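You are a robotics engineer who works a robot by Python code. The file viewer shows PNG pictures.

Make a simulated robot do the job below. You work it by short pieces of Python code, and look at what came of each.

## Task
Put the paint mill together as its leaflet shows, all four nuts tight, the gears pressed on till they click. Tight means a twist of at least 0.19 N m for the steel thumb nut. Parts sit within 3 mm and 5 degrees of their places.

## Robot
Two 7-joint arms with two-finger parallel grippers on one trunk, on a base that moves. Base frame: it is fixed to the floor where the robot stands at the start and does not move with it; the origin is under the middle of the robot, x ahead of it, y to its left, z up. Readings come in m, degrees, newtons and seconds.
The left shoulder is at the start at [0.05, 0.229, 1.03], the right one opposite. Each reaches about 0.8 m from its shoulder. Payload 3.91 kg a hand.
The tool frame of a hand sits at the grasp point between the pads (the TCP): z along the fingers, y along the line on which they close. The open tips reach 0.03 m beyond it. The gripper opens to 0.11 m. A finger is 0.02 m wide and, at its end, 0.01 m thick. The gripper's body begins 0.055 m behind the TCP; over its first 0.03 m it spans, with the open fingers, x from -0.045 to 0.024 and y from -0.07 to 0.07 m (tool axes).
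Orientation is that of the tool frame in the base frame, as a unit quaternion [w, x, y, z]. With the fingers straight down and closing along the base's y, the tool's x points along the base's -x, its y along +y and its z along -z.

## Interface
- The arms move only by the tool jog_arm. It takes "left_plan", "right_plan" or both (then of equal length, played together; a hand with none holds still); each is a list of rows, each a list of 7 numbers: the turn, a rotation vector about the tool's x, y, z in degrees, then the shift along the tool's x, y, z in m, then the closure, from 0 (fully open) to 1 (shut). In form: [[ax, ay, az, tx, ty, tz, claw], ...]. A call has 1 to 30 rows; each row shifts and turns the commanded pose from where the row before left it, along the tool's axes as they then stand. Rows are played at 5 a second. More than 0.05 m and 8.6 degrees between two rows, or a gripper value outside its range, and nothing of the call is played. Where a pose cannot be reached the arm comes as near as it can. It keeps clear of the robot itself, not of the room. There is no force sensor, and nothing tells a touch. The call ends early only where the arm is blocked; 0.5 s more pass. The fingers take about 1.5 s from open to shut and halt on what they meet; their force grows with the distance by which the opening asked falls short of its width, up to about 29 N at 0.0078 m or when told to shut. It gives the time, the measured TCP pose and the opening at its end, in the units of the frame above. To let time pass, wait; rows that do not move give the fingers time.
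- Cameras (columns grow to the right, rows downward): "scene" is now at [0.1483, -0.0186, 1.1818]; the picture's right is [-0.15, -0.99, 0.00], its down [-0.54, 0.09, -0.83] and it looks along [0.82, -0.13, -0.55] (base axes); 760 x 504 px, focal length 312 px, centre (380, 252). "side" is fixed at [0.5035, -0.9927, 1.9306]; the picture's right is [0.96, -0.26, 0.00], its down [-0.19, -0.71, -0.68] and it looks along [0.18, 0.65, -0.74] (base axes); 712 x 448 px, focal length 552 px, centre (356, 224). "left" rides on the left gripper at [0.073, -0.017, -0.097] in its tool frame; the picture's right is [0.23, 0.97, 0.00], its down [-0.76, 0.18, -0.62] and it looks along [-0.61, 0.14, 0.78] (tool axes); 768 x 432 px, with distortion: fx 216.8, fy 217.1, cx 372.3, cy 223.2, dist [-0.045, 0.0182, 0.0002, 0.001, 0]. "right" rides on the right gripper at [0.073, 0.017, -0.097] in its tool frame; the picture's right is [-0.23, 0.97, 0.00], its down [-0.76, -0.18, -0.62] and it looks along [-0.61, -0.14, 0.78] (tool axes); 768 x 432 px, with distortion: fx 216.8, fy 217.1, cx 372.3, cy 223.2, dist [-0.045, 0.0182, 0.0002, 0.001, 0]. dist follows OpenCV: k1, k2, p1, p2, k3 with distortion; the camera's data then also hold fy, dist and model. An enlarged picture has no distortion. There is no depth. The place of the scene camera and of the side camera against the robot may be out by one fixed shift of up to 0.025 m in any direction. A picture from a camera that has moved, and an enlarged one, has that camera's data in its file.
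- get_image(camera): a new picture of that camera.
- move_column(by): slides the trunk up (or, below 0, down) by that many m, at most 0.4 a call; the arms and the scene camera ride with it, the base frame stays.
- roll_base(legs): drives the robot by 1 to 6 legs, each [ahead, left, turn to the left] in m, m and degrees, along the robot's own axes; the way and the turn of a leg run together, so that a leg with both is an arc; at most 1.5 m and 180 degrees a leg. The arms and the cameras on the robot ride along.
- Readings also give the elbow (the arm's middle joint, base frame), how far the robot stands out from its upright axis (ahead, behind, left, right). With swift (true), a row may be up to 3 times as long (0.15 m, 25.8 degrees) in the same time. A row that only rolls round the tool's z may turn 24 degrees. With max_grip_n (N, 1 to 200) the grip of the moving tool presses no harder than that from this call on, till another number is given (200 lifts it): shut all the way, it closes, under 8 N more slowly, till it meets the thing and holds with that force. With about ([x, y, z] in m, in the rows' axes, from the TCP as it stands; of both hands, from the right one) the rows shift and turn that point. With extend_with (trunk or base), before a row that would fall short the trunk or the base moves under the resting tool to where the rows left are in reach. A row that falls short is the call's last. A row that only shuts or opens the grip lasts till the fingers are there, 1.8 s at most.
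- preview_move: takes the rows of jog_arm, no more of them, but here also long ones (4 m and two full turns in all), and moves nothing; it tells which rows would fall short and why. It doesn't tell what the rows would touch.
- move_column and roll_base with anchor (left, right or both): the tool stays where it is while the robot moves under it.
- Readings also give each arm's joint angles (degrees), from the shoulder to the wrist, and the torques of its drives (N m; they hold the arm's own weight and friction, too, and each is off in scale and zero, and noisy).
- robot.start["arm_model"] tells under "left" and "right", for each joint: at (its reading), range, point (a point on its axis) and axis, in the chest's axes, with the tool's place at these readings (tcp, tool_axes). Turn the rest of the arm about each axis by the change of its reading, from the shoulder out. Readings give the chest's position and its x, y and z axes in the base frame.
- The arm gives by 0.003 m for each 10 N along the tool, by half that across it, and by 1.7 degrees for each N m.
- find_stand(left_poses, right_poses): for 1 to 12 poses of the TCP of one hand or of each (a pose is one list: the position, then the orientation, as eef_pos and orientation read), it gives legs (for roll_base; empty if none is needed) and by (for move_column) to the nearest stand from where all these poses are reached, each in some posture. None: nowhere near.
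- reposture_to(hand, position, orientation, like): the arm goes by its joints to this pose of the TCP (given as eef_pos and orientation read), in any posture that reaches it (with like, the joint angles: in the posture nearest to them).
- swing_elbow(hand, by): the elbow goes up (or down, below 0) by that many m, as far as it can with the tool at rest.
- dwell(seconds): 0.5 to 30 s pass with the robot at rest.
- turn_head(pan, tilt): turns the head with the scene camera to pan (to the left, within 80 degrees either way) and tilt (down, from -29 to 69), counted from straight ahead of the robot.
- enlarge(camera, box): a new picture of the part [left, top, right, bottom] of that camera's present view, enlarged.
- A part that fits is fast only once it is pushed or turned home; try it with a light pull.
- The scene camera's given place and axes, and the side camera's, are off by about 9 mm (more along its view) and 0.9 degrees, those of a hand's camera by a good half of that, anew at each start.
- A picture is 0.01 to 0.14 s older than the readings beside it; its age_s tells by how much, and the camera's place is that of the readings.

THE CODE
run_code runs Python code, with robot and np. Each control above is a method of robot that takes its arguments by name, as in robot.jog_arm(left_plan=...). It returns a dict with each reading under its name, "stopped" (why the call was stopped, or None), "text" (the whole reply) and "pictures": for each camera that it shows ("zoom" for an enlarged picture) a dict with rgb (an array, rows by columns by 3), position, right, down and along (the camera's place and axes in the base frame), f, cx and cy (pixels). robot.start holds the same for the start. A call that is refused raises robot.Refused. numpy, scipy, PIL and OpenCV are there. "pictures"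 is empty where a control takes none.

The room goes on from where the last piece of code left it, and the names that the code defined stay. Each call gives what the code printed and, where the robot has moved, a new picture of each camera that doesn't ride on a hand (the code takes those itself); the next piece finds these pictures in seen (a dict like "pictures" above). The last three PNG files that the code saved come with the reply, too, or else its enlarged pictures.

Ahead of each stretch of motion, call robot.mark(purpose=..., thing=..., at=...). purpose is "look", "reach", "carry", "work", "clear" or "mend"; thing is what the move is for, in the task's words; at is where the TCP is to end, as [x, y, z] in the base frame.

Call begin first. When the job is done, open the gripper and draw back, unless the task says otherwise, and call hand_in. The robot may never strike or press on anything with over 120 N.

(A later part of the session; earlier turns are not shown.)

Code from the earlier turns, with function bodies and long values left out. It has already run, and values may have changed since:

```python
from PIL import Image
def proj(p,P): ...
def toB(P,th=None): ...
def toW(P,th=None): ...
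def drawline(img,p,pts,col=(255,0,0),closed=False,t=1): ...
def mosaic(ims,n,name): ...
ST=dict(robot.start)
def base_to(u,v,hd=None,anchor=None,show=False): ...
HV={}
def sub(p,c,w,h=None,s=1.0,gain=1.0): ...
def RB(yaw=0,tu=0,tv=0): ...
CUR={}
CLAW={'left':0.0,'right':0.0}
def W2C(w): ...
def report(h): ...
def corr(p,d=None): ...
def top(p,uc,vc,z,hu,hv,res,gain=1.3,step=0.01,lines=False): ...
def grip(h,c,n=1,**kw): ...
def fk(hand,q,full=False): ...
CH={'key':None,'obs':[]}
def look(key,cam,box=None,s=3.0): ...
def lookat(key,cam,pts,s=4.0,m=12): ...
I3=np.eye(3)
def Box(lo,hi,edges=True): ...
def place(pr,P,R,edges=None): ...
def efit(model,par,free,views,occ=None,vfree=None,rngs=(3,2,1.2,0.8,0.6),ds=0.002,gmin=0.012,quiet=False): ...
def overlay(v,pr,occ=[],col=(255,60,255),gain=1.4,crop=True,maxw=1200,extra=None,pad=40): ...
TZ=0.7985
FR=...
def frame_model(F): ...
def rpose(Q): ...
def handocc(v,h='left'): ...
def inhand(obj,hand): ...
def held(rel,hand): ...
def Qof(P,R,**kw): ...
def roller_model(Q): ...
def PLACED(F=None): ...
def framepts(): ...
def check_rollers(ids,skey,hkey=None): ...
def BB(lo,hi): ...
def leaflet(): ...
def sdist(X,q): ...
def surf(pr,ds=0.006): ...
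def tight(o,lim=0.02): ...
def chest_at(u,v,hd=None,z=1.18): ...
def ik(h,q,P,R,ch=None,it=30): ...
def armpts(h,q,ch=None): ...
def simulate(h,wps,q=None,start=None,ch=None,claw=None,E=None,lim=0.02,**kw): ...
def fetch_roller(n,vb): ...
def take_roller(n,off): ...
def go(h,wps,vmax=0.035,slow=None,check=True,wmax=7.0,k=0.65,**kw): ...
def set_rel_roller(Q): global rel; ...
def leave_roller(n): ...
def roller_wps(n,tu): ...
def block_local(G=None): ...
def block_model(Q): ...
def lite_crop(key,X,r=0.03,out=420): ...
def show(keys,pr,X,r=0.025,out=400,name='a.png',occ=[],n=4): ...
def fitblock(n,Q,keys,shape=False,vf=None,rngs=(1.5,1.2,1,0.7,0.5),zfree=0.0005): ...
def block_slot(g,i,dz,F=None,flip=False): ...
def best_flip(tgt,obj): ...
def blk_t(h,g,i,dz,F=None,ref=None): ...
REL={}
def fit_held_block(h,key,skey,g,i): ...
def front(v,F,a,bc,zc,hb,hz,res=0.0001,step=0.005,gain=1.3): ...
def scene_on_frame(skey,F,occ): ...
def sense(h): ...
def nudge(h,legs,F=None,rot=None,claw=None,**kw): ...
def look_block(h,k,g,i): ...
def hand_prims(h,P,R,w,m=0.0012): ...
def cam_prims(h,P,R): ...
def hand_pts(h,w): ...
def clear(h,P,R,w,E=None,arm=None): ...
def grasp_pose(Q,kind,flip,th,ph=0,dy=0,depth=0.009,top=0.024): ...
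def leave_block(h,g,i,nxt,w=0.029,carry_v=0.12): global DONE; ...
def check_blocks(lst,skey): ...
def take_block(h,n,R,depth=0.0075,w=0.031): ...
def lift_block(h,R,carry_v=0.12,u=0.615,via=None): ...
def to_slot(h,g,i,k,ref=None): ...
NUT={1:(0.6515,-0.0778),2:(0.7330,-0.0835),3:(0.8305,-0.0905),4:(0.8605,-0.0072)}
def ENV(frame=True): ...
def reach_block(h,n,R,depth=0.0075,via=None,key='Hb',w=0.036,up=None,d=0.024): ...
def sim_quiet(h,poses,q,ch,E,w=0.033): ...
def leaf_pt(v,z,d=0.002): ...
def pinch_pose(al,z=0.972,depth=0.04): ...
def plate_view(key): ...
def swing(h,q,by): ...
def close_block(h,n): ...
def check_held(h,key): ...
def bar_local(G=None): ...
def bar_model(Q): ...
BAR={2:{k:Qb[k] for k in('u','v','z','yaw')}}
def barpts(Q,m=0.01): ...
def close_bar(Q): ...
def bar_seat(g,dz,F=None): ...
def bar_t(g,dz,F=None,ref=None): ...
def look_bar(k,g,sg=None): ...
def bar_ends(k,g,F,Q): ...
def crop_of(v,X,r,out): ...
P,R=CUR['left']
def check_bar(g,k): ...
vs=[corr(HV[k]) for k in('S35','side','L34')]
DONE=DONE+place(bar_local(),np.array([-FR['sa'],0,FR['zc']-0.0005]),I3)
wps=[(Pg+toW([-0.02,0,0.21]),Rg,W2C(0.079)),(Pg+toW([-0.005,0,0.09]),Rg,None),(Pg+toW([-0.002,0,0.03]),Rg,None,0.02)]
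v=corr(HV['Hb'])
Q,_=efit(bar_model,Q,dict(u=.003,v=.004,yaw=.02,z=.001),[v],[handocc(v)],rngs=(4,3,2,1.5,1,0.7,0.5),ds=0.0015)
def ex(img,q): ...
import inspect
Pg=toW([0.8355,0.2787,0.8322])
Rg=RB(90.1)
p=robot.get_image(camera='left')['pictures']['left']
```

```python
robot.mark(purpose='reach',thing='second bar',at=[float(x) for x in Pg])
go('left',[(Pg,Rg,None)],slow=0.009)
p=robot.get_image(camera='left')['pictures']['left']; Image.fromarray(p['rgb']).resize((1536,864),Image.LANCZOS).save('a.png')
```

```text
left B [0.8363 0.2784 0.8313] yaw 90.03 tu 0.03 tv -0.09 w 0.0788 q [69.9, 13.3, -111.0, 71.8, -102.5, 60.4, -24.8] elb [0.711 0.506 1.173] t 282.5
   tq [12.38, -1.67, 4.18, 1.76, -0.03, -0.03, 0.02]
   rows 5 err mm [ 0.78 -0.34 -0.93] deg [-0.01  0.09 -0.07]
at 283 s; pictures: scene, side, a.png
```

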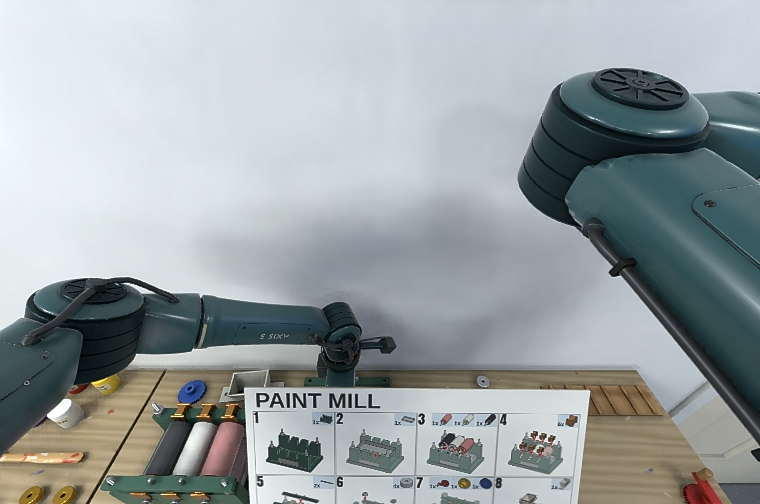

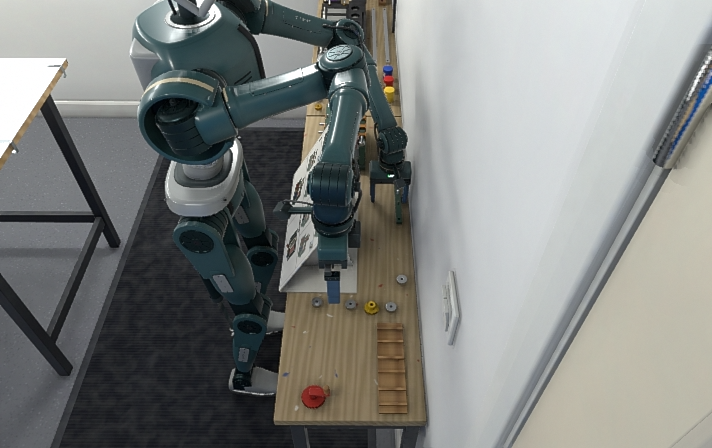

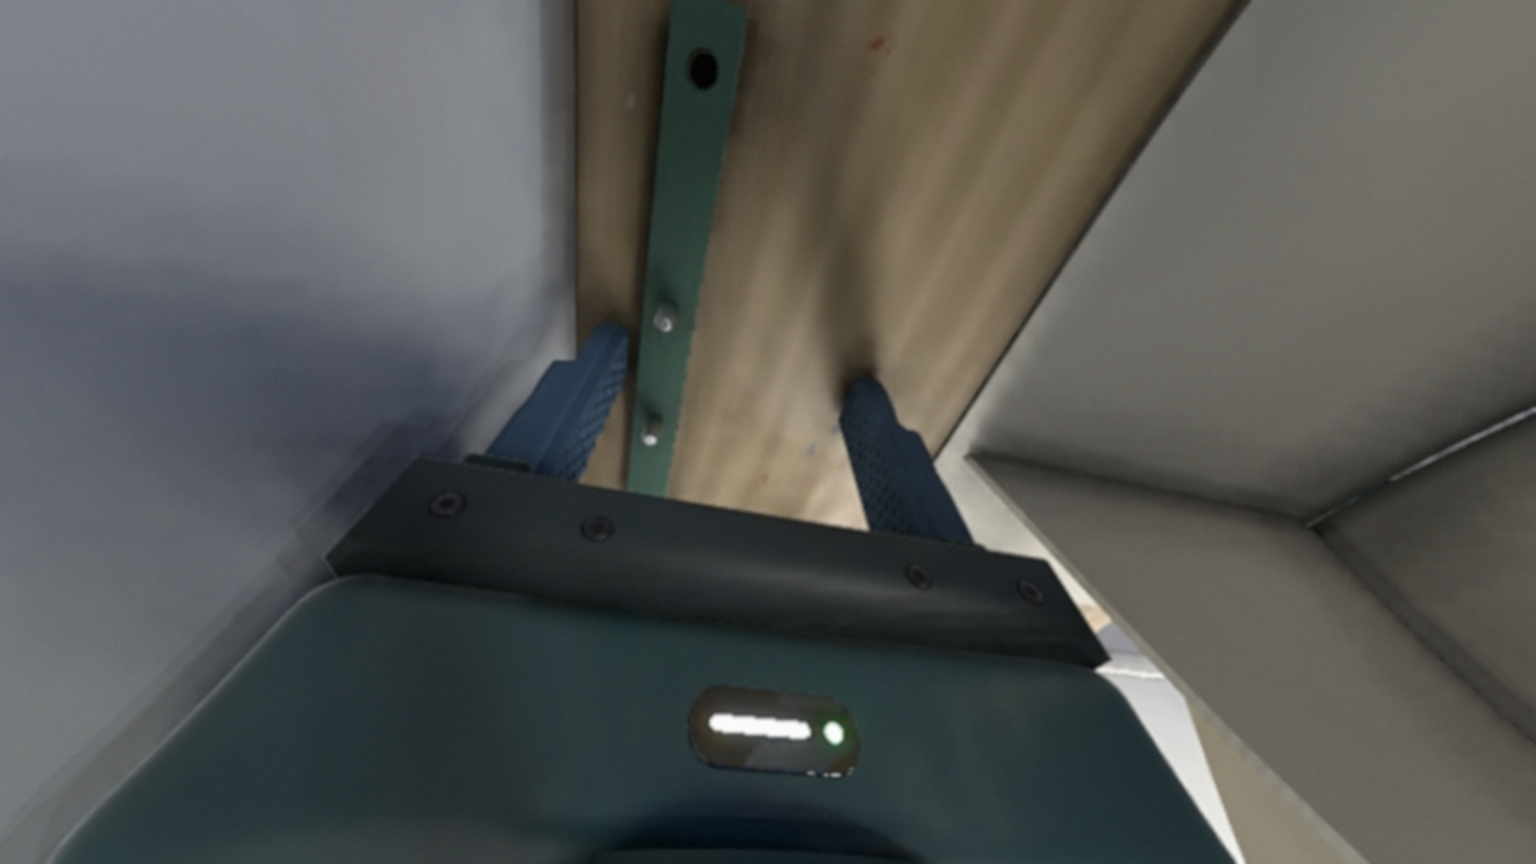

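```python
close_bar(BAR[1])
p=robot.get_image(camera='left')['pictures']['left']; Image.fromarray(p['rgb']).resize((1536,864),Image.LANCZOS).save('a.png')
print(REL['left'])
```

```text
left B [0.8362 0.2783 0.8315] yaw 90.47 tu -0.01 tv 0.02 w 0.0158 q [69.9, 13.3, -111.0, 71.8, -102.6, 60.4, -24.2] elb [0.711 0.506 1.173] t 284.9
   tq [13.07, -1.29, 4.64, 1.85, 0.13, 0.05, 0.05]
rel [-0.0002  0.      0.0321]
(array([-0.0002,  0.    ,  0.0321]), array([[-0.    , -1.    , -0.0001],
       [-1.    ,  0.    ,  0.    ],
       [-0.    ,  0.0001, -1.    ]]))
at 285 s; pictures: scene, side, a.png
```

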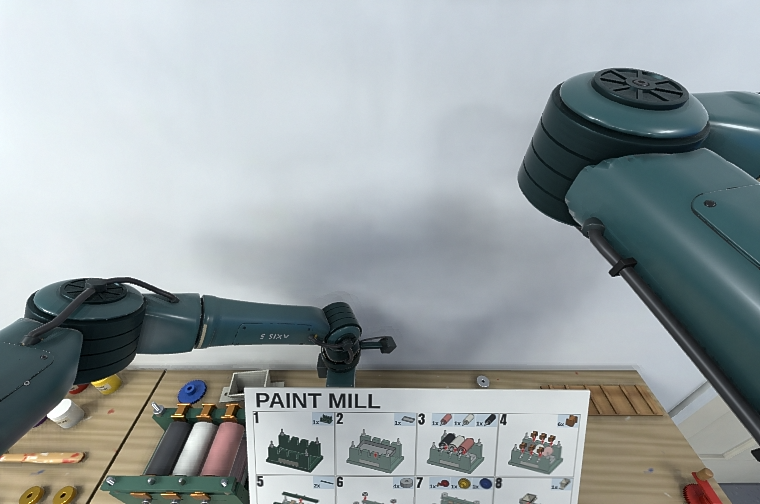

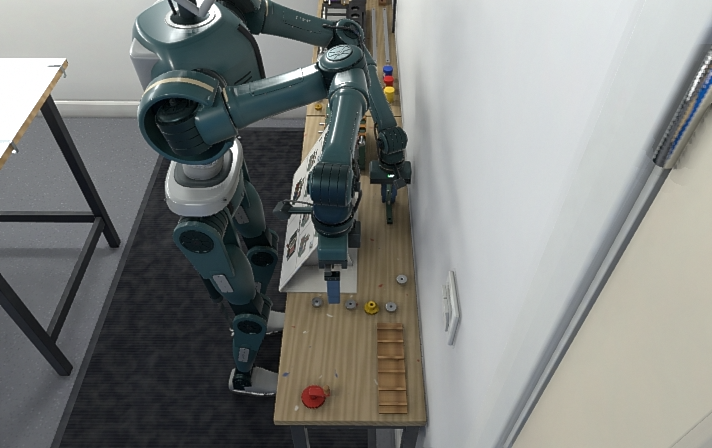

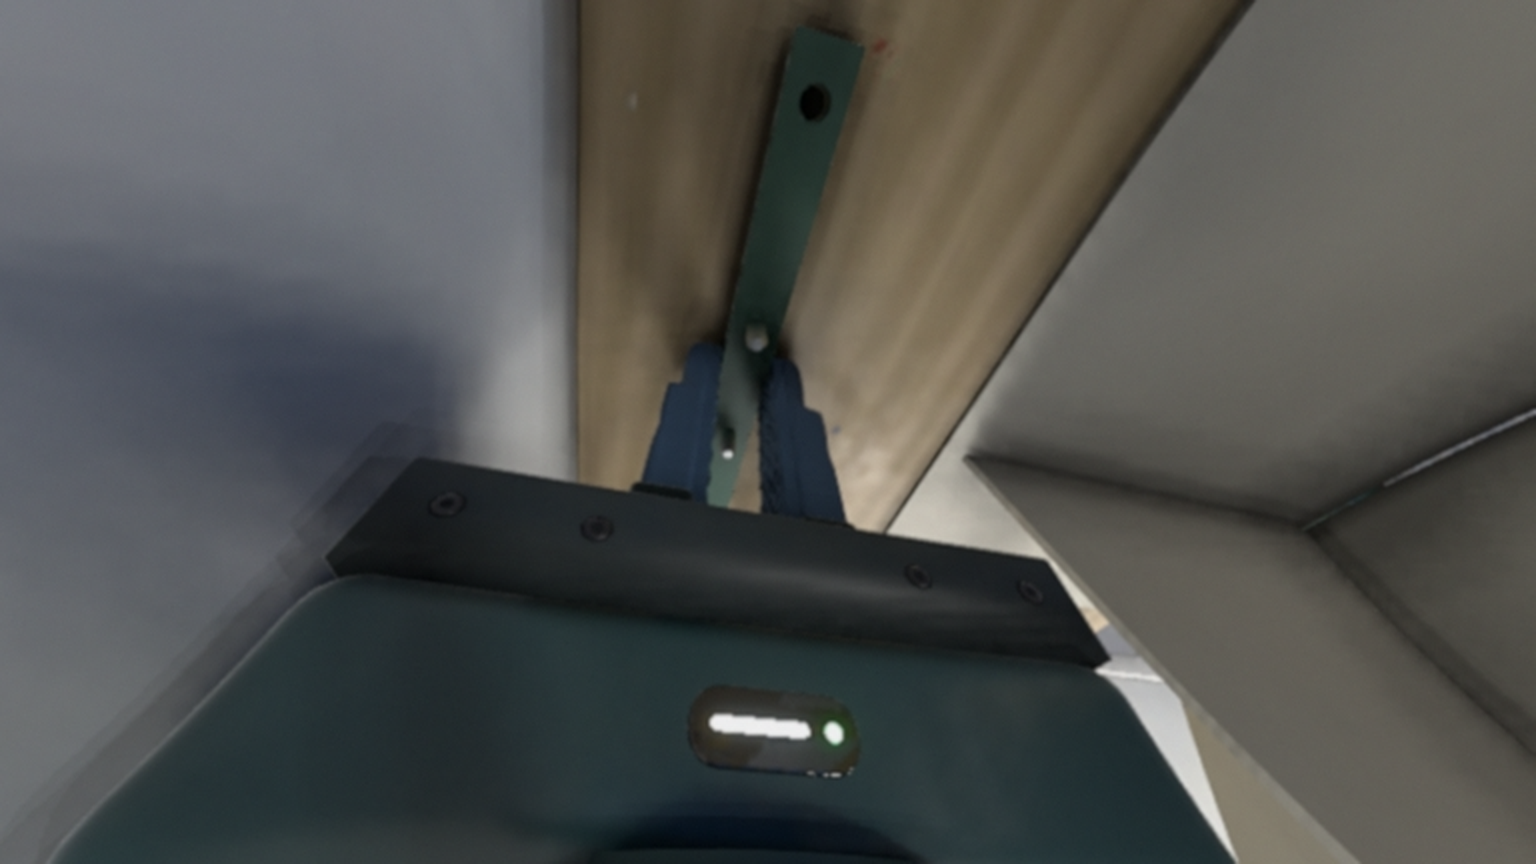

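```python
o=held(REL['left'],CUR['left'])
Q0=Qof(*o)
lookat('Hb','left',barpts(Q0),3); v=corr(HV['Hb'])
best=None
for dv in (0,0.004,0.008,0.012):
    Q,_=efit(bar_model,dict(Q0,v=Q0['v']+dv),dict(u=.001,v=.006,z=.0005,yaw=.01),[v],[handocc(v)],rngs=(3,2,1.5,1,0.7,0.5),ds=0.0015,quiet=True)
    print(dv,Q, inhand(rpose(Q),CUR['left'])[0])
overlay(v,bar_model(Q),handocc(v),maxw=900).save('a.png')
```

```text
0 {'u': 0.8363126515569306, 'v': 0.2776409558729446, 'z': 0.799272965703957, 'rx': np.float64(-1.105920472307259e-06), 'ry': np.float64(-0.00034780099725528757), 'yaw': 0.011983961241099749} [ 0.0006 -0.0001  0.0323]
0.004 {'u': 0.8363057983757608, 'v': 0.2828485686250751, 'z': 0.7994617260236132, 'rx': np.float64(-1.105920472307259e-06), 'ry': np.float64(-0.00034780099725528757), 'yaw': 0.012010857099234978} [-0.0046 -0.0001  0.0321]
0.008 {'u': 0.8362053872433577, 'v': 0.2867404186047422, 'z': 0.7993694437332234, 'rx': np.float64(-1.105920472307259e-06), 'ry': np.float64(-0.00034780099725528757), 'yaw': 0.012462759000775984} [-0.0085 -0.0001  0.0322]
0.012 {'u': 0.8361847006313249, 'v': 0.29142192847904025, 'z': 0.7994451311276443, 'rx': np.float64(-1.105920472307259e-06), 'ry': np.float64(-0.00034780099725528757), 'yaw': 0.01217376101104341} [-0.0132 -0.0001  0.0321]
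at 285 s; pictures: a.png
```

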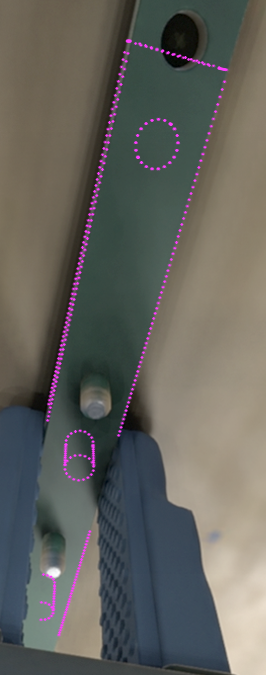

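```python
Q,_=efit(bar_model,dict(Q0,v=Q0['v']-0.001),dict(u=.001,v=.006,z=.0005,yaw=.01),[v],[handocc(v)],rngs=(5,4,3,2,1.5,1,0.7,0.5),ds=0.001,quiet=True)
print(Q, inhand(rpose(Q),CUR['left'])[0])
overlay(v,bar_model(Q),handocc(v),maxw=900,pad=80).save('a.png')
```

```text
{'u': 0.8363103821296881, 'v': 0.2776335638284933, 'z': 0.7992432140408431, 'rx': np.float64(-1.105920472307259e-06), 'ry': np.float64(-0.00034780099725528757), 'yaw': 0.01201560700366923} [ 0.0006 -0.0001  0.0323]
at 285 s; pictures: a.png
```

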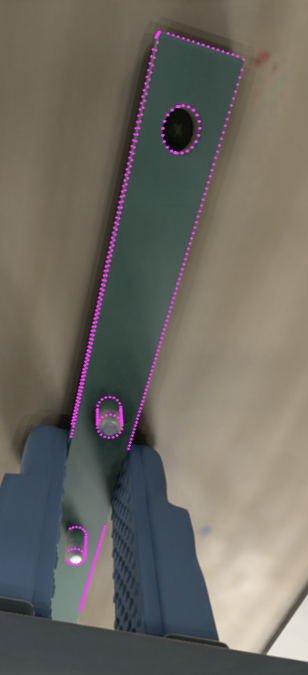

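```python
REL['left']=(np.array([0.0006,0,0.0323]),REL['left'][1])
Pl=toW([0.826,0.279,0.98])
q=simulate('left',[(toW([0.834,0.2785,0.87]),RB(90.2),None),(Pl,RB(89.4),None)])
a=bar_t(1,0.0295); print(toB(a[0]))
x,y,h=ST['robot x, y, heading']; b0=toB([x,y,0])
b1=np.array([0.325,0.44,0])
for s in np.linspace(0,1,6):
    d=(b1-b0)*s; P=Pl+toW(d); ch=dict(P=CH['P']+toW(d),R=CH['R'])
    try: print(s,toB(P).round(3),tight(clear('left',P,RB(89.4),0.016,ENV(),armpts('left',q,ch)),0.05))
    except Exception as e: print(e); break
```

```text
sim rows 6 q [  85.   21. -105.   93.  -95.   74.  -18.] elb [0.72  0.547 1.257] ikerr 0.0 limit margin 36 {'body-wall': 10, 'fing-table': 19}
[0.7606 0.5036 0.9574]
ufunc 'matmul' did not contain a loop with signature matching types (dtype('<U1'), dtype('float64')) -> None
at 285 s; pictures: none, as the robot has not moved
```

```python
for s in np.linspace(0,1,6):
    d=(b1-b0)*s; P=Pl+toW(d); ch=(CH['P']+toW(d),CH['R'])
    print(s,toB(P).round(3),tight(clear('left',P,RB(89.4),0.016,ENV(),armpts('left',q,ch)),0.05))
q2=simulate('left',[(a[0],a[1],None)],q=q,start=(P,RB(89.4)),ch=ch,lim=0.04)
```

```text
0.0 [0.826 0.279 0.98 ] {'body-wall': 19, 'wrist-wall': 31, 'cam-wall': 40, 'fore-wall': 44, 'fing-wall': 50}
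0.2 [0.816 0.322 0.98 ] {'body-wall': 29, 'wrist-wall': 41}
0.4 [0.806 0.366 0.98 ] {'body-wall': 39, 'body-leaflet': 41}
0.6000000000000001 [0.796 0.409 0.98 ] {'body-leaflet': 32, 'fing-frame': 38, 'body-wall': 49}
0.8 [0.786 0.453 0.98 ] {'fing-frame': 38}
1.0 [0.776 0.496 0.98 ] {}
sim rows 2 q [  84.   23. -107.   95.  -98.   71.  -16.] elb [0.666 0.771 1.246] ikerr 0.0 limit margin 40 {'fing-frame': 31}
at 285 s; pictures: none, as the robot has not moved
```

```python
robot.mark(purpose='carry',thing='second bar',at=[float(x) for x in a[0]])
go('left',[(toW([0.834,0.2785,0.862]),RB(90.2),None,0.02),(Pl,RB(89.4),None)])
base_to(0.325,0.44); sense('left'); report('left')
a=bar_t(1,0.0295)
go('left',[(a[0],a[1],None)],slow=0.012)
F,Q=look_bar('b1a',1)
```

```text
left B [0.828  0.2794 0.9782] yaw 89.42 tu 0.02 tv 0.02 w 0.0158 q [84.8, 21.3, -104.5, 92.0, -95.7, 73.8, -18.6] elb [0.721 0.544 1.255] t 286.6
   tq [13.64, -0.87, 5.55, 0.46, 0.08, 0.05, 0.05]
   rows 6 err mm [ 2.01  0.39 -1.85] deg [-0.02 -0.01  0.02]
base [0.3238 0.4389] -15.6 t 289.2
left B [0.7769 0.4974 0.9783] yaw 89.35 tu 0.03 tv 0.00 w 0.0158 q [84.8, 21.3, -104.6, 92.0, -95.7, 73.8, -18.6] elb [0.671 0.767 1.251] t 289.2
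   tq [14.16, -0.94, 6.09, 0.83, 0.0, 0.08, 0.04]
left B [0.7619 0.5037 0.9562] yaw 89.35 tu 0.05 tv 0.02 w 0.0158 q [82.8, 22.6, -106.2, 94.6, -98.6, 71.7, -16.4] elb [0.667 0.773 1.242] t 290.9
   tq [13.22, -1.18, 5.69, 0.97, -0.03, 0.01, 0.01]
   rows 4 err mm [ 1.31  0.06 -1.23] deg [-0.06 -0.01  0.01]
u 707.74±0.09  v 503.08±0.07  z 799.77±0.25  yaw -9.38±1.06 | n [468] med mm 0.221
hole left from stud mm [ 2.36  0.52 28.33]
hole right from stud mm [ 2.47  0.52 28.22]
   rot deg [ 0.04 -0.23  0.04] in-hand change mm [-0.06 -0.24 -0.57]
at 291 s; pictures: scene, side, a.png
```

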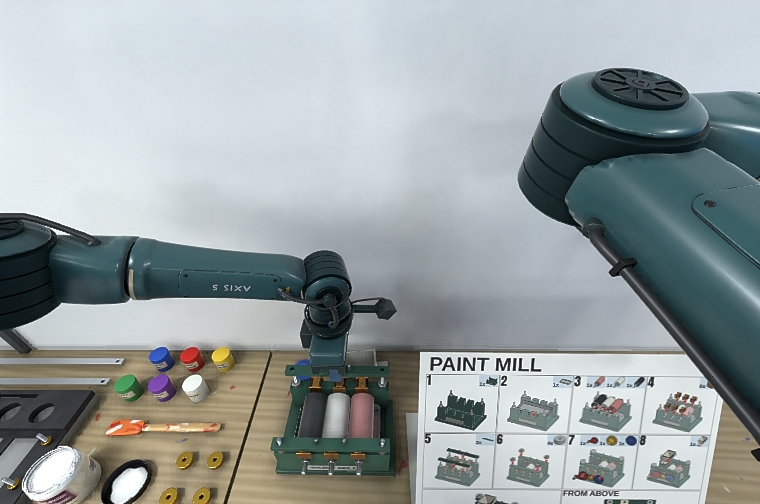

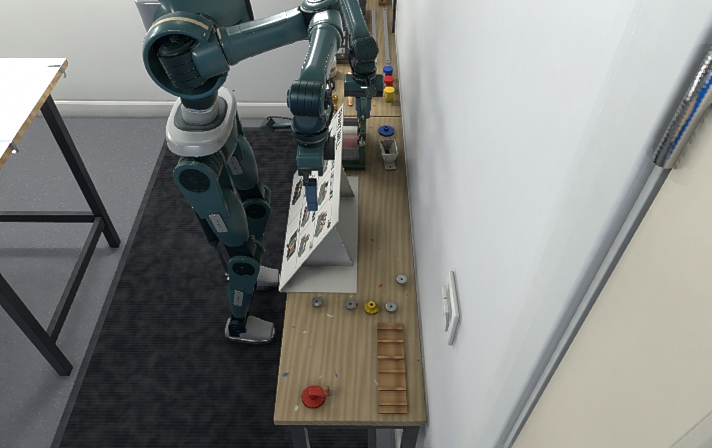

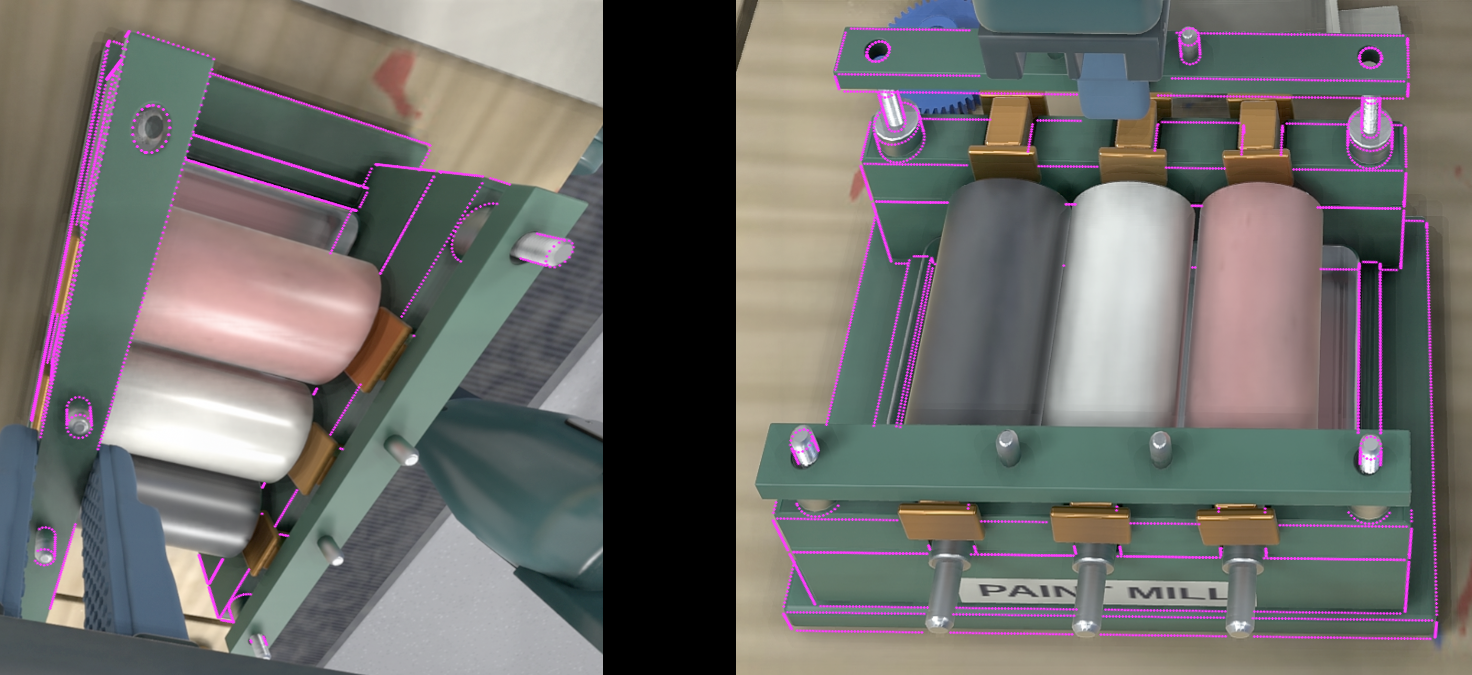

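```python
nudge('left',[((-0.0021,-0.0004,-0.0038),3)],F=F)
F,Q=look_bar('b1b',1)
bar_ends('b1b',1,F,Q)
```

```text
left B [0.7599 0.5033 0.9529] yaw 89.33 tu -0.00 tv 0.01 w 0.0158 q [82.4, 22.4, -106.4, 94.7, -99.1, 71.5, -16.0] elb [0.667 0.772 1.241] t 291.7
   tq [13.33, -1.37, 5.69, 1.14, -0.04, 0.04, 0.03]
   asked [-2.1 -0.4 -3.8] joints say [-2.27 -1.1  -3.6 ]
u 707.65±0.10  v 503.79±0.07  z 800.46±0.25  yaw -9.52±1.02 | n [478] med mm 0.235
hole left from stud mm [ 0.23 -0.47 23.03]
hole right from stud mm [ 0.49 -0.47 23.44]
   rot deg [-0.15 -0.05  0.1 ] in-hand change mm [-0.13 -0.1   0.46]
scene alone: hole left [ 0.41  0.12 23.03]
scene alone: hole right [ 0.87  0.12 23.44]
at 292 s; pictures: scene, side, a.png
```

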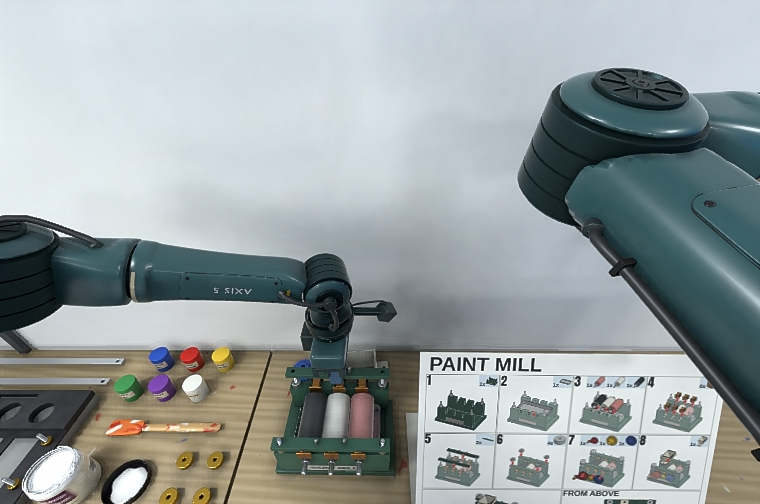

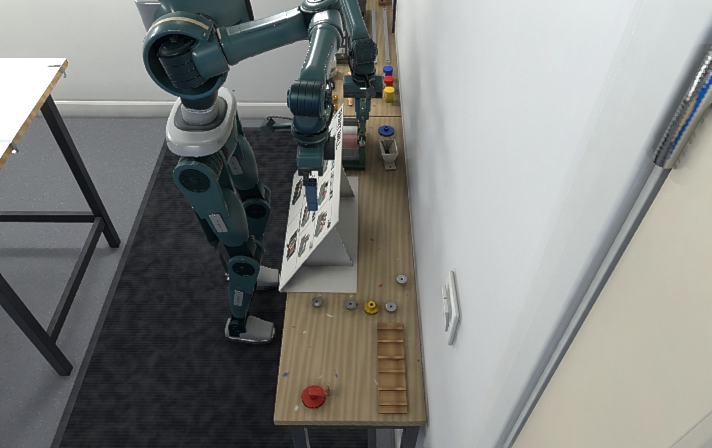

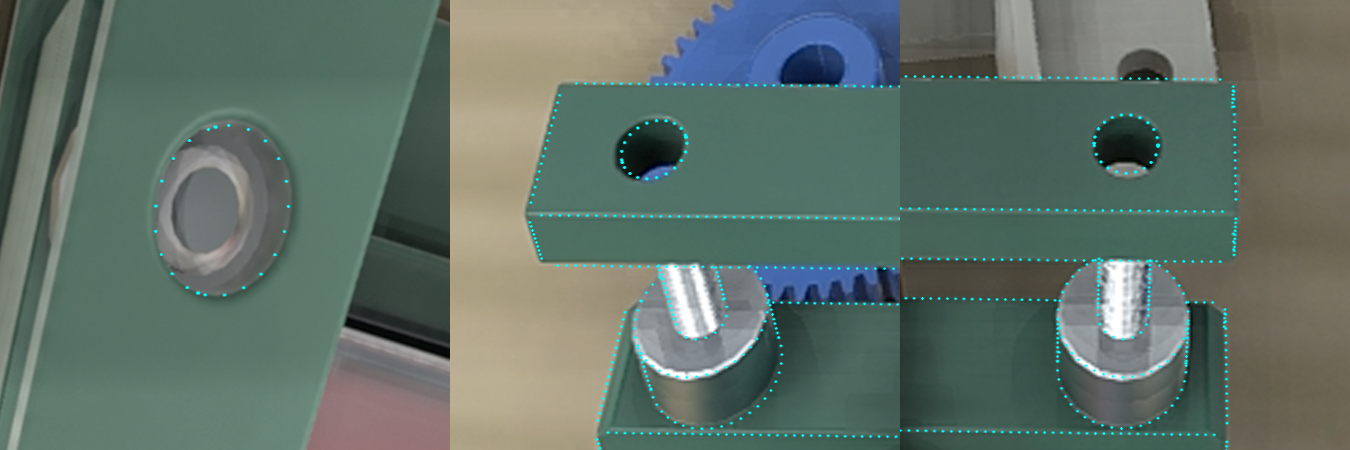

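```python
nudge('left',[((-0.0003,0.0001,-0.0085),4)],F=F)
F,Q=look_bar('b1c',1)
```

```text
left B [0.7593 0.5039 0.9433] yaw 89.34 tu 0.03 tv -0.02 w 0.0158 q [81.5, 22.2, -107.0, 94.1, -99.9, 70.6, -16.0] elb [0.665 0.771 1.237] t 293.0
   tq [12.83, -0.51, 5.48, 1.01, 0.04, -0.05, -0.04]
   asked [-0.3  0.1 -8.5] joints say [-0.84  0.64 -9.5 ]
u 707.67±0.09  v 503.93±0.07  z 800.20±0.24  yaw -9.05±1.05 | n [499] med mm 0.231
hole left from stud mm [-0.37 -0.05 13.75]
hole right from stud mm [-0.2  -0.05 14.28]
   rot deg [-0.19 -0.04  0.06] in-hand change mm [-0.1  -0.12  0.42]
at 293 s; pictures: scene, side, a.png
```

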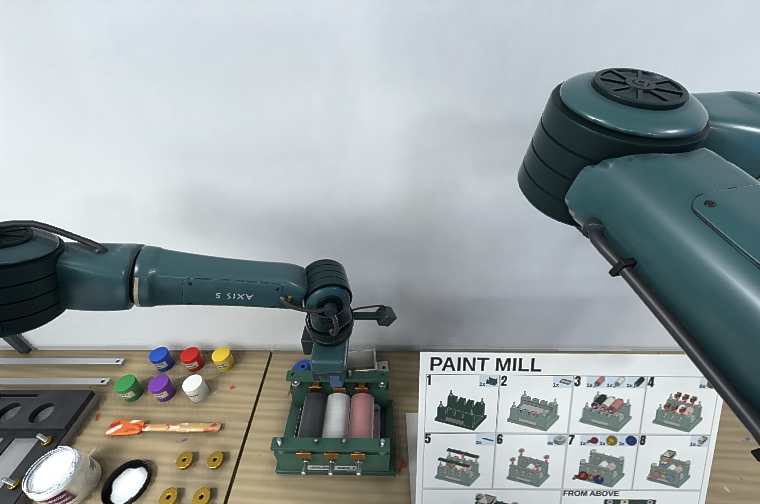

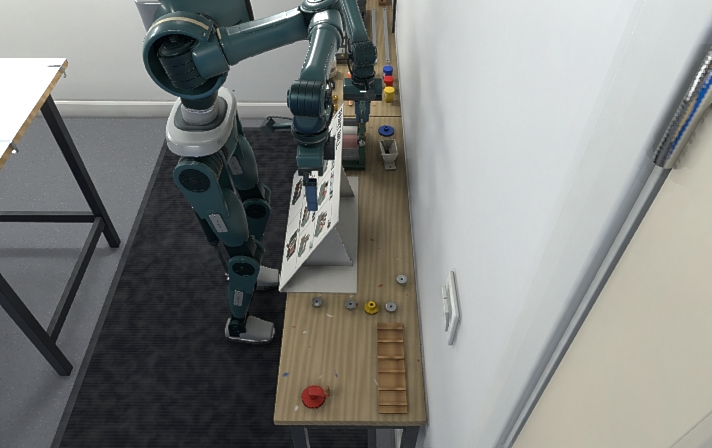

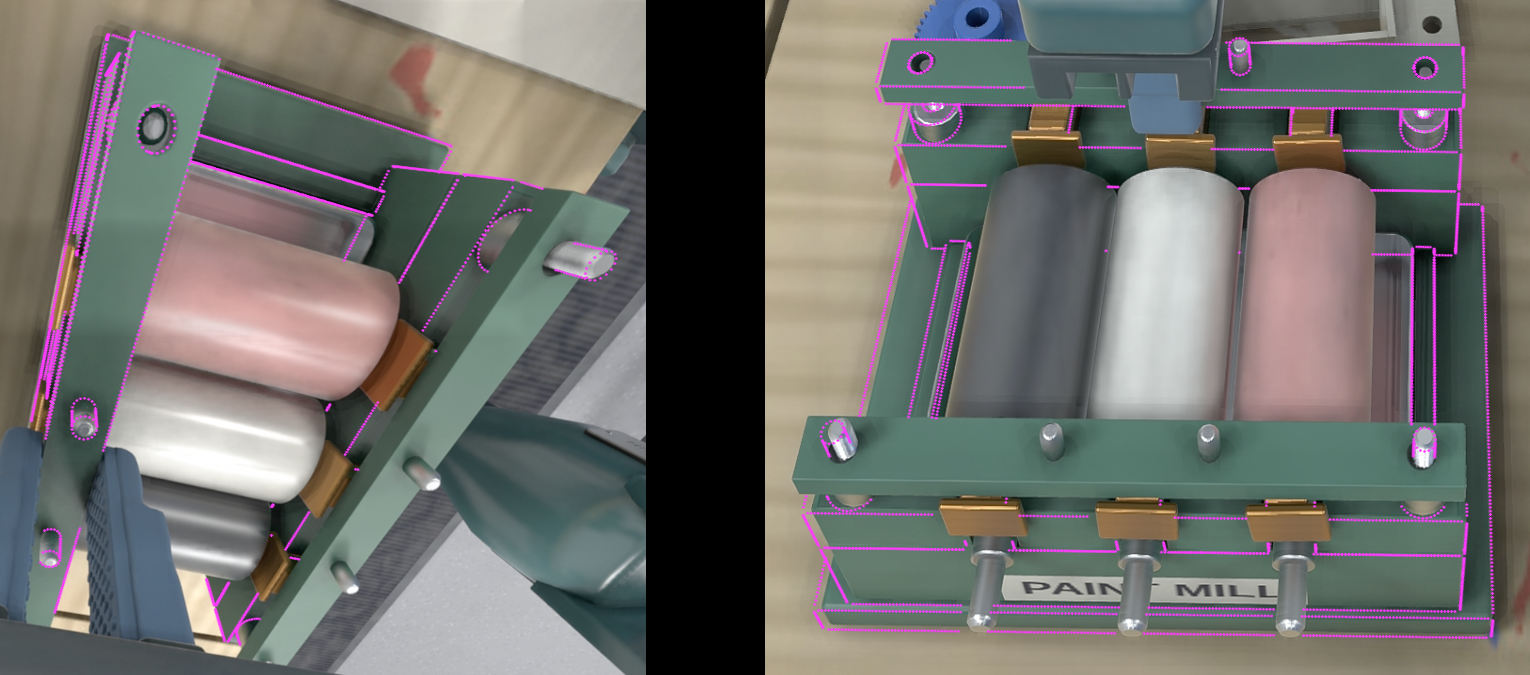

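```python
nudge('left',[((0.0002,0,-0.0122),4)],F=F)
robot.mark(purpose='clear',thing='second bar',at=[float(x) for x in CUR['left'][0]+[0,0,0.05]])
grip('left',W2C(0.026))
P,R=CUR['left']
go('left',[(P+[0,0,0.02],R,None,0.012),(P+[0,0,0.05],R,W2C(0.04))])
Qb=check_bar(1,'b1d')
```

```text
left B [0.7599 0.5033 0.9317] yaw 89.30 tu -0.00 tv -0.05 w 0.0158 q [80.2, 21.6, -107.5, 92.7, -100.8, 69.7, -16.4] elb [0.666 0.768 1.228] t 294.2
   tq [13.31, -1.01, 5.43, 1.15, 0.02, 0.02, 0.08]
   asked [  0.2   0.  -12.2] joints say [  0.49  -0.39 -12.08]
left B [0.7605 0.5029 0.932 ] yaw 89.35 tu 0.07 tv -0.02 w 0.0256 q [80.2, 21.6, -107.4, 92.6, -100.8, 69.6, -16.4] elb [0.666 0.768 1.228] t 294.7
   tq [12.81, -1.01, 5.16, 1.33, 0.04, 0.06, 0.05]
left B [0.7606 0.5041 0.9821] yaw 89.34 tu 0.11 tv 0.04 w 0.0399 q [85.0, 23.6, -104.4, 97.1, -96.9, 74.2, -15.8] elb [0.668 0.776 1.256] t 296.1
   tq [12.14, -0.83, 5.5, 0.9, 0.16, 0.02, 0.0]
   rows 4 err mm [0.11 1.16 0.02] deg [-0.05 -0.04 -0.01]
bar from collars mm [-0.12  0.33  0.24] rx -0.07
at 296 s; pictures: scene, side, a.png
```

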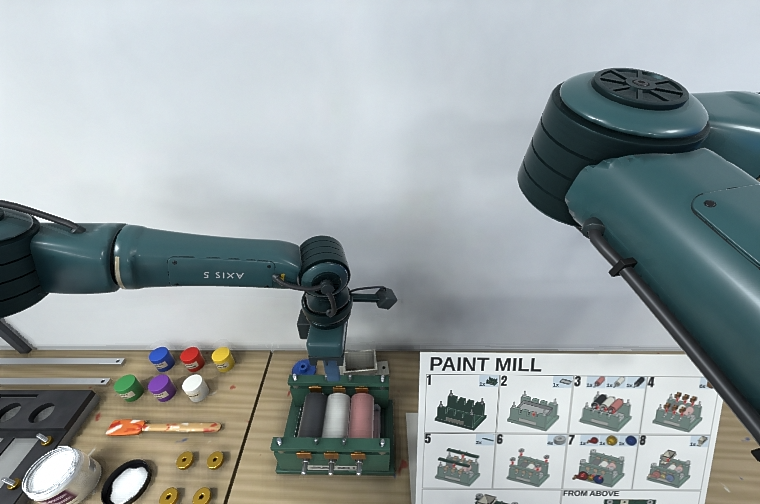

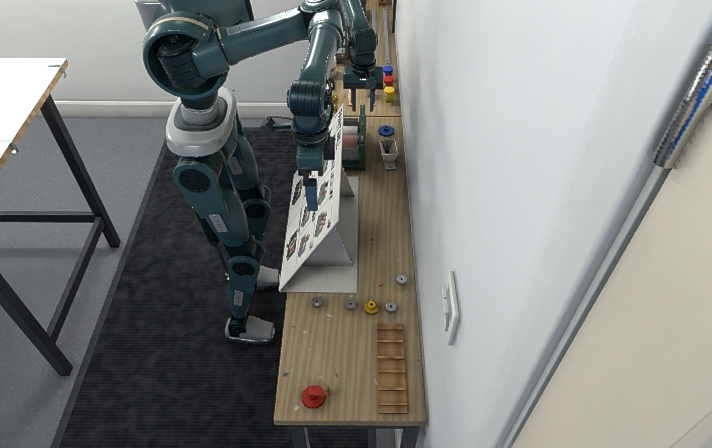

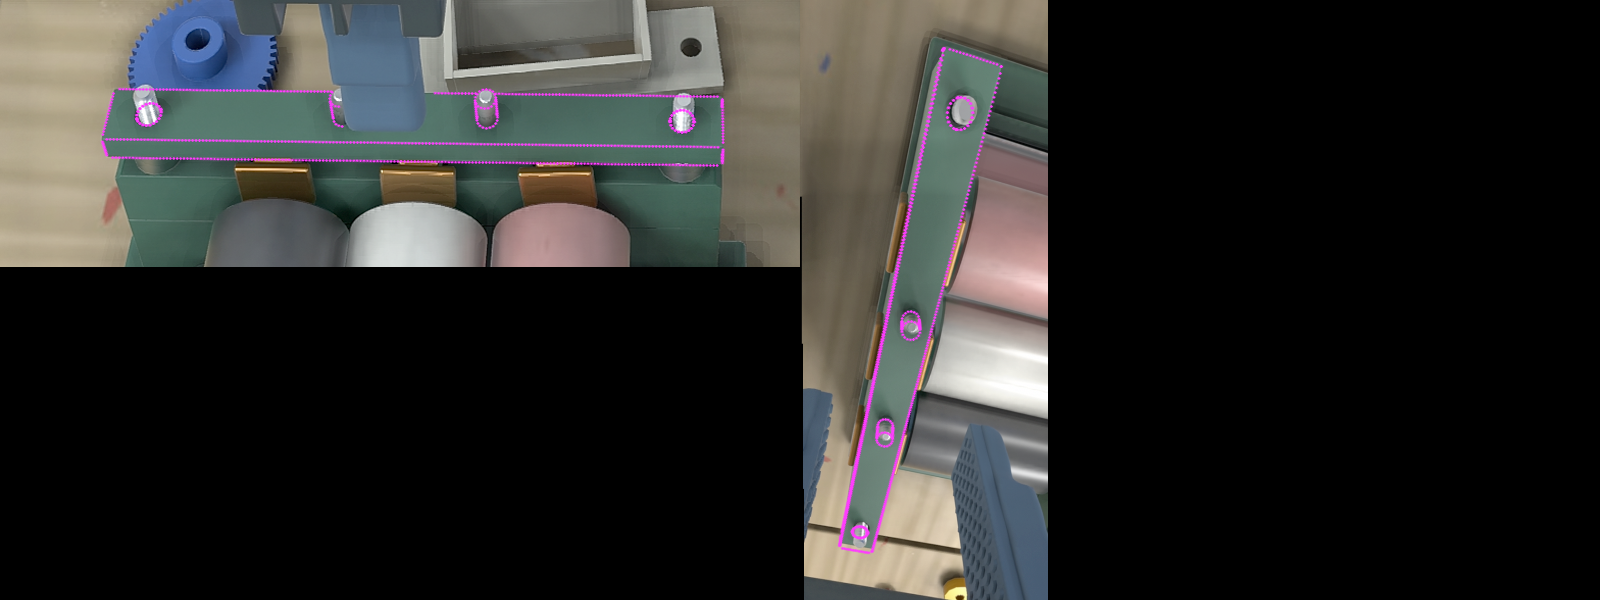

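```python
DONE+=place(bar_local(),[FR['sa'],0,FR['zc']-0.0005],I3)
print(list(HV.keys()))
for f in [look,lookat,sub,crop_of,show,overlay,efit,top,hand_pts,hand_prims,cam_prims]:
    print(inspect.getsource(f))
```

```text
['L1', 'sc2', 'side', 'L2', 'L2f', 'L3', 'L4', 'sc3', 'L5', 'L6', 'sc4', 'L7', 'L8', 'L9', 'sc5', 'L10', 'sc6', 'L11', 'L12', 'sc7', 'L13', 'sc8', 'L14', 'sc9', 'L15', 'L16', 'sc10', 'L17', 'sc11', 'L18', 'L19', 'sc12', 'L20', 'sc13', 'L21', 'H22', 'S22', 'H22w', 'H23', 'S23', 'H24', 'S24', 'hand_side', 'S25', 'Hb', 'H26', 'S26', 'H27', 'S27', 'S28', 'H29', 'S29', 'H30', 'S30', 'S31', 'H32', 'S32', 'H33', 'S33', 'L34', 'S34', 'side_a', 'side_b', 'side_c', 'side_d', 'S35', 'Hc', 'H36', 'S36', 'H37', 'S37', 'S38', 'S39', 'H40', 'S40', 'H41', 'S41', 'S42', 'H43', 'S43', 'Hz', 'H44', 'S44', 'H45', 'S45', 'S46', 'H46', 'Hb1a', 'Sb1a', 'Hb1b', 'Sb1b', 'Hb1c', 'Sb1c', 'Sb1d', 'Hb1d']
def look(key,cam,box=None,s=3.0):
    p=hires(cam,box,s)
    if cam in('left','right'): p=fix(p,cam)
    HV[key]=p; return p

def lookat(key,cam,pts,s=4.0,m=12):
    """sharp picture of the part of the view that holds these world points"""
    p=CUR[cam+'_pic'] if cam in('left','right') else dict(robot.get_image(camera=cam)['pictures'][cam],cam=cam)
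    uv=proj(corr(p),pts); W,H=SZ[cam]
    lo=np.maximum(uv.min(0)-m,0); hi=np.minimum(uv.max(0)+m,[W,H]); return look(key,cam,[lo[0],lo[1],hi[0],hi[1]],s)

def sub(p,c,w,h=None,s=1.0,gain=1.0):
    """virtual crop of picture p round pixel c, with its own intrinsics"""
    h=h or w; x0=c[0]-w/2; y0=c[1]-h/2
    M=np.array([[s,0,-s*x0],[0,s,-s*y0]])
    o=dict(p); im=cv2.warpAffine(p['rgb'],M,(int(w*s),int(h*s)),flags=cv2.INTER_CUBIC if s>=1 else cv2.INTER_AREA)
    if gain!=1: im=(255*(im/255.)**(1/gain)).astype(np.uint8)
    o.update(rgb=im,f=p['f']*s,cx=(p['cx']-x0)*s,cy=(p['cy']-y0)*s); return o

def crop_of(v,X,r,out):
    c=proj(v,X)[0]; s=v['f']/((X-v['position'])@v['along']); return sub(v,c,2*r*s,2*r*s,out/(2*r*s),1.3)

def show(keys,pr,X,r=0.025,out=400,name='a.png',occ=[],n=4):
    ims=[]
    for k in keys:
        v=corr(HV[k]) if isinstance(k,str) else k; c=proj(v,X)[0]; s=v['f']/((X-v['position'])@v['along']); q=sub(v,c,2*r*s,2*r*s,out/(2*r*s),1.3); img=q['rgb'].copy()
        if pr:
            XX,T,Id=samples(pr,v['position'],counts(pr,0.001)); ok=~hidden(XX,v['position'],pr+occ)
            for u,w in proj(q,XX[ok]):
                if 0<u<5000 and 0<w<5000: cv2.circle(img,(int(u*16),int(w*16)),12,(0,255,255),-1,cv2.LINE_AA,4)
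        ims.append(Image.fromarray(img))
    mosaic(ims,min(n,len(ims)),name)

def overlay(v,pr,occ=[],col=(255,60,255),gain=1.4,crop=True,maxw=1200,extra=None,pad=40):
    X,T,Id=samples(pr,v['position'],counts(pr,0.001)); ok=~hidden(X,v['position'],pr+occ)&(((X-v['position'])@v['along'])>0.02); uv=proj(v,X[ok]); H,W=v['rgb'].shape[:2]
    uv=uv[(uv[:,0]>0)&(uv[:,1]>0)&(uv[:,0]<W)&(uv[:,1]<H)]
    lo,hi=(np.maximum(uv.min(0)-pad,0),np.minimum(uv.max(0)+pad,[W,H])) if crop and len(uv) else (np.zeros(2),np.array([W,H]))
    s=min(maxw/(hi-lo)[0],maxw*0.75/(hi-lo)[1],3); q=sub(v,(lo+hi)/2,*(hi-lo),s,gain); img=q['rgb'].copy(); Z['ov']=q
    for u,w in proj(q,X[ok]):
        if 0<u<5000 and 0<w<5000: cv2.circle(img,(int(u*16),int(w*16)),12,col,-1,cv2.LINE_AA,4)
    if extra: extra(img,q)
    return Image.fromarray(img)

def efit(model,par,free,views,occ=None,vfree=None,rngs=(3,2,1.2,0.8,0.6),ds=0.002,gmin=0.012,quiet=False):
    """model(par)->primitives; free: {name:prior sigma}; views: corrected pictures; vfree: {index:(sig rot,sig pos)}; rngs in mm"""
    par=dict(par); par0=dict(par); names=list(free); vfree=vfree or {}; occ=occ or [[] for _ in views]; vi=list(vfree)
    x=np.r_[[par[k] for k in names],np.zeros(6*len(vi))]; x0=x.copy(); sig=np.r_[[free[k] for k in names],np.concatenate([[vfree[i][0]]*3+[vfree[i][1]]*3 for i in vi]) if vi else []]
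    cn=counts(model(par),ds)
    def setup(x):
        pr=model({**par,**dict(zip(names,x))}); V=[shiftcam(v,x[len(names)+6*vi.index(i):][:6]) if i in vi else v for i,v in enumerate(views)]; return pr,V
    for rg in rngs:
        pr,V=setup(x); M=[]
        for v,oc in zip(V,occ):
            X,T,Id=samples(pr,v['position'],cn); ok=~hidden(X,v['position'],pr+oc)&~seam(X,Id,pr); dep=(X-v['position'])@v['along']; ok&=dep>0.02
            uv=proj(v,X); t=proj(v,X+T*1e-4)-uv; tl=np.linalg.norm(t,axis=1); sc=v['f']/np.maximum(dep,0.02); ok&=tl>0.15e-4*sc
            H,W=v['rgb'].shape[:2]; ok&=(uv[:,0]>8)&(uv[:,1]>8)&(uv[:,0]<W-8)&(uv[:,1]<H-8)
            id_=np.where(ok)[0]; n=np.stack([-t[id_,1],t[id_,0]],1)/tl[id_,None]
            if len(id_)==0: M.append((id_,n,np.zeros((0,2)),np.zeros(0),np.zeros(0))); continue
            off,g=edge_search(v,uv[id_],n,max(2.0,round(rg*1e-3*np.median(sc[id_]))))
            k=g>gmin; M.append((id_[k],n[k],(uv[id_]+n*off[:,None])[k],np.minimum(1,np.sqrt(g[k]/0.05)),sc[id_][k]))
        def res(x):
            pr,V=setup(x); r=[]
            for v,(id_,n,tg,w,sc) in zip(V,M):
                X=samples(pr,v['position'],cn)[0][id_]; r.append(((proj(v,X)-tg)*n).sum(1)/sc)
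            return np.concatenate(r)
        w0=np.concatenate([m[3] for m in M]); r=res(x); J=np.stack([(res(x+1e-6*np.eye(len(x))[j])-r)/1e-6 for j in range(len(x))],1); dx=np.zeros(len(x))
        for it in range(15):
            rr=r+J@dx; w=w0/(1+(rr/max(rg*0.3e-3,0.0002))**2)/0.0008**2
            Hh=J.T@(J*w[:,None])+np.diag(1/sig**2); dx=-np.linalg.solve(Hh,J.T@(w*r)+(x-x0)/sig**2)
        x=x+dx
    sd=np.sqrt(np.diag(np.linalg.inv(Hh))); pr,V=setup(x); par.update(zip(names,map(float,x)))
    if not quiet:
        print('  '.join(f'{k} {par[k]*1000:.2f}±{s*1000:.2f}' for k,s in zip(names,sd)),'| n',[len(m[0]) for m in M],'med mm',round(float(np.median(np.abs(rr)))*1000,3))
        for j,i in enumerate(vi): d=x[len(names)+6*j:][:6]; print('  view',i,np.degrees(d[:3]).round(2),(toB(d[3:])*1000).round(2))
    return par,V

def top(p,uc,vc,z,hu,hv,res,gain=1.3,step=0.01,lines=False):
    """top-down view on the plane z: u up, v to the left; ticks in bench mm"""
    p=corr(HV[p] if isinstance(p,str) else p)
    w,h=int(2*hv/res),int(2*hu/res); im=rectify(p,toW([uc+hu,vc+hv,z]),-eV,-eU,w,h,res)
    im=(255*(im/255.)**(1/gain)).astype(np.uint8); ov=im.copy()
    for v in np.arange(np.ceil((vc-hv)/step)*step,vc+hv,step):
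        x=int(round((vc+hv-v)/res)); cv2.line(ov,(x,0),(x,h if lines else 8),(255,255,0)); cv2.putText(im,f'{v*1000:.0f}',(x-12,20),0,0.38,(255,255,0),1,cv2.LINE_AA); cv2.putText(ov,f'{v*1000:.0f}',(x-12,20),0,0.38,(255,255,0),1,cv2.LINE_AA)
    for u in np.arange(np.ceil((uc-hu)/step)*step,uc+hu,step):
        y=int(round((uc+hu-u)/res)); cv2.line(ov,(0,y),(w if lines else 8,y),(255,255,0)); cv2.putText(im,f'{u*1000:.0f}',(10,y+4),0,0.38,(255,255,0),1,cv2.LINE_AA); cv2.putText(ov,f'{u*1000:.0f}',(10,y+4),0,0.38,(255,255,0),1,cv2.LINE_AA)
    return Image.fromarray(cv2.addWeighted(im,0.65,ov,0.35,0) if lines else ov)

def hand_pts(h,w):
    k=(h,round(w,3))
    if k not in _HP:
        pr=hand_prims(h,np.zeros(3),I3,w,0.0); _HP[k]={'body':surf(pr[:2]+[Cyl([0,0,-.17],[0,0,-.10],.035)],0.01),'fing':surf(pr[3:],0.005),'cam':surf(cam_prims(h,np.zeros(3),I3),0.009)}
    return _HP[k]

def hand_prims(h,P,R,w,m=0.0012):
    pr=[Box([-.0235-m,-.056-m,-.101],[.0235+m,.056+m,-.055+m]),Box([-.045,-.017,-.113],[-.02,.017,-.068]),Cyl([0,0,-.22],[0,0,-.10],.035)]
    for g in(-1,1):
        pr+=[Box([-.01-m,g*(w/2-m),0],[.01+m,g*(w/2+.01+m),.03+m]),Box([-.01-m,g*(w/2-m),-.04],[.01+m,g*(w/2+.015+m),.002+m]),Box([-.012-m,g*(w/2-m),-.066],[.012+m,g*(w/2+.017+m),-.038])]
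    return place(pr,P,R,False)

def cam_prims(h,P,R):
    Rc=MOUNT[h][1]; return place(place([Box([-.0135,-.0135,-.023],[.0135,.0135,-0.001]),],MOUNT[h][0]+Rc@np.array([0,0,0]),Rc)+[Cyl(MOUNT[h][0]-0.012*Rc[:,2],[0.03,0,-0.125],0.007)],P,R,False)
at 296 s; pictures: none, as the robot has not moved
```

```python
r=robot.enlarge(camera='side',box=[300,265,420,325]); Image.fromarray(r['pictures']['zoom']['rgb']).resize((1440,720),Image.LANCZOS).save('a.png')
p=look('scN','scene',[415,425,735,504],5); Image.fromarray(p['rgb']).save('b.png')
X=[toW([u,v,0.807]) for u,v in NUT.values()]+[toW([0.785,-0.0886,0.81])]
ims=[]
for k in ['L1','L2','L3']:
    for x in X:
        v=corr(HV[k]); uv=proj(v,x)[0]; H,W=v['rgb'].shape[:2]
        if 0<uv[0]<W and 0<uv[1]<H: ims.append(Image.fromarray(crop_of(v,x,0.024,300)['rgb'])); print(k,toB(x),toB(v['position']))
mosaic(ims,5,'c.png')
```

```text
L1 [ 0.6515 -0.0778  0.807 ] [0.5877 0.0222 1.2245]
L1 [ 0.733  -0.0835  0.807 ] [0.5877 0.0222 1.2245]
L1 [ 0.8305 -0.0905  0.807 ] [0.5877 0.0222 1.2245]
L1 [ 0.8605 -0.0072  0.807 ] [0.5877 0.0222 1.2245]
L1 [ 0.785  -0.0886  0.81  ] [0.5877 0.0222 1.2245]
L2 [ 0.6515 -0.0778  0.807 ] [ 0.605  -0.1097  1.0297]
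L2 [ 0.733  -0.0835  0.807 ] [ 0.605  -0.1097  1.0297]
L2 [ 0.8305 -0.0905  0.807 ] [ 0.605  -0.1097  1.0297]
L2 [ 0.8605 -0.0072  0.807 ] [ 0.605  -0.1097  1.0297]
L2 [ 0.785  -0.0886  0.81  ] [ 0.605  -0.1097  1.0297]
L3 [ 0.6515 -0.0778  0.807 ] [ 0.5997 -0.1287  0.9402]
L3 [ 0.733  -0.0835  0.807 ] [ 0.5997 -0.1287  0.9402]
at 296 s; pictures: a.png, b.png, c.png
```

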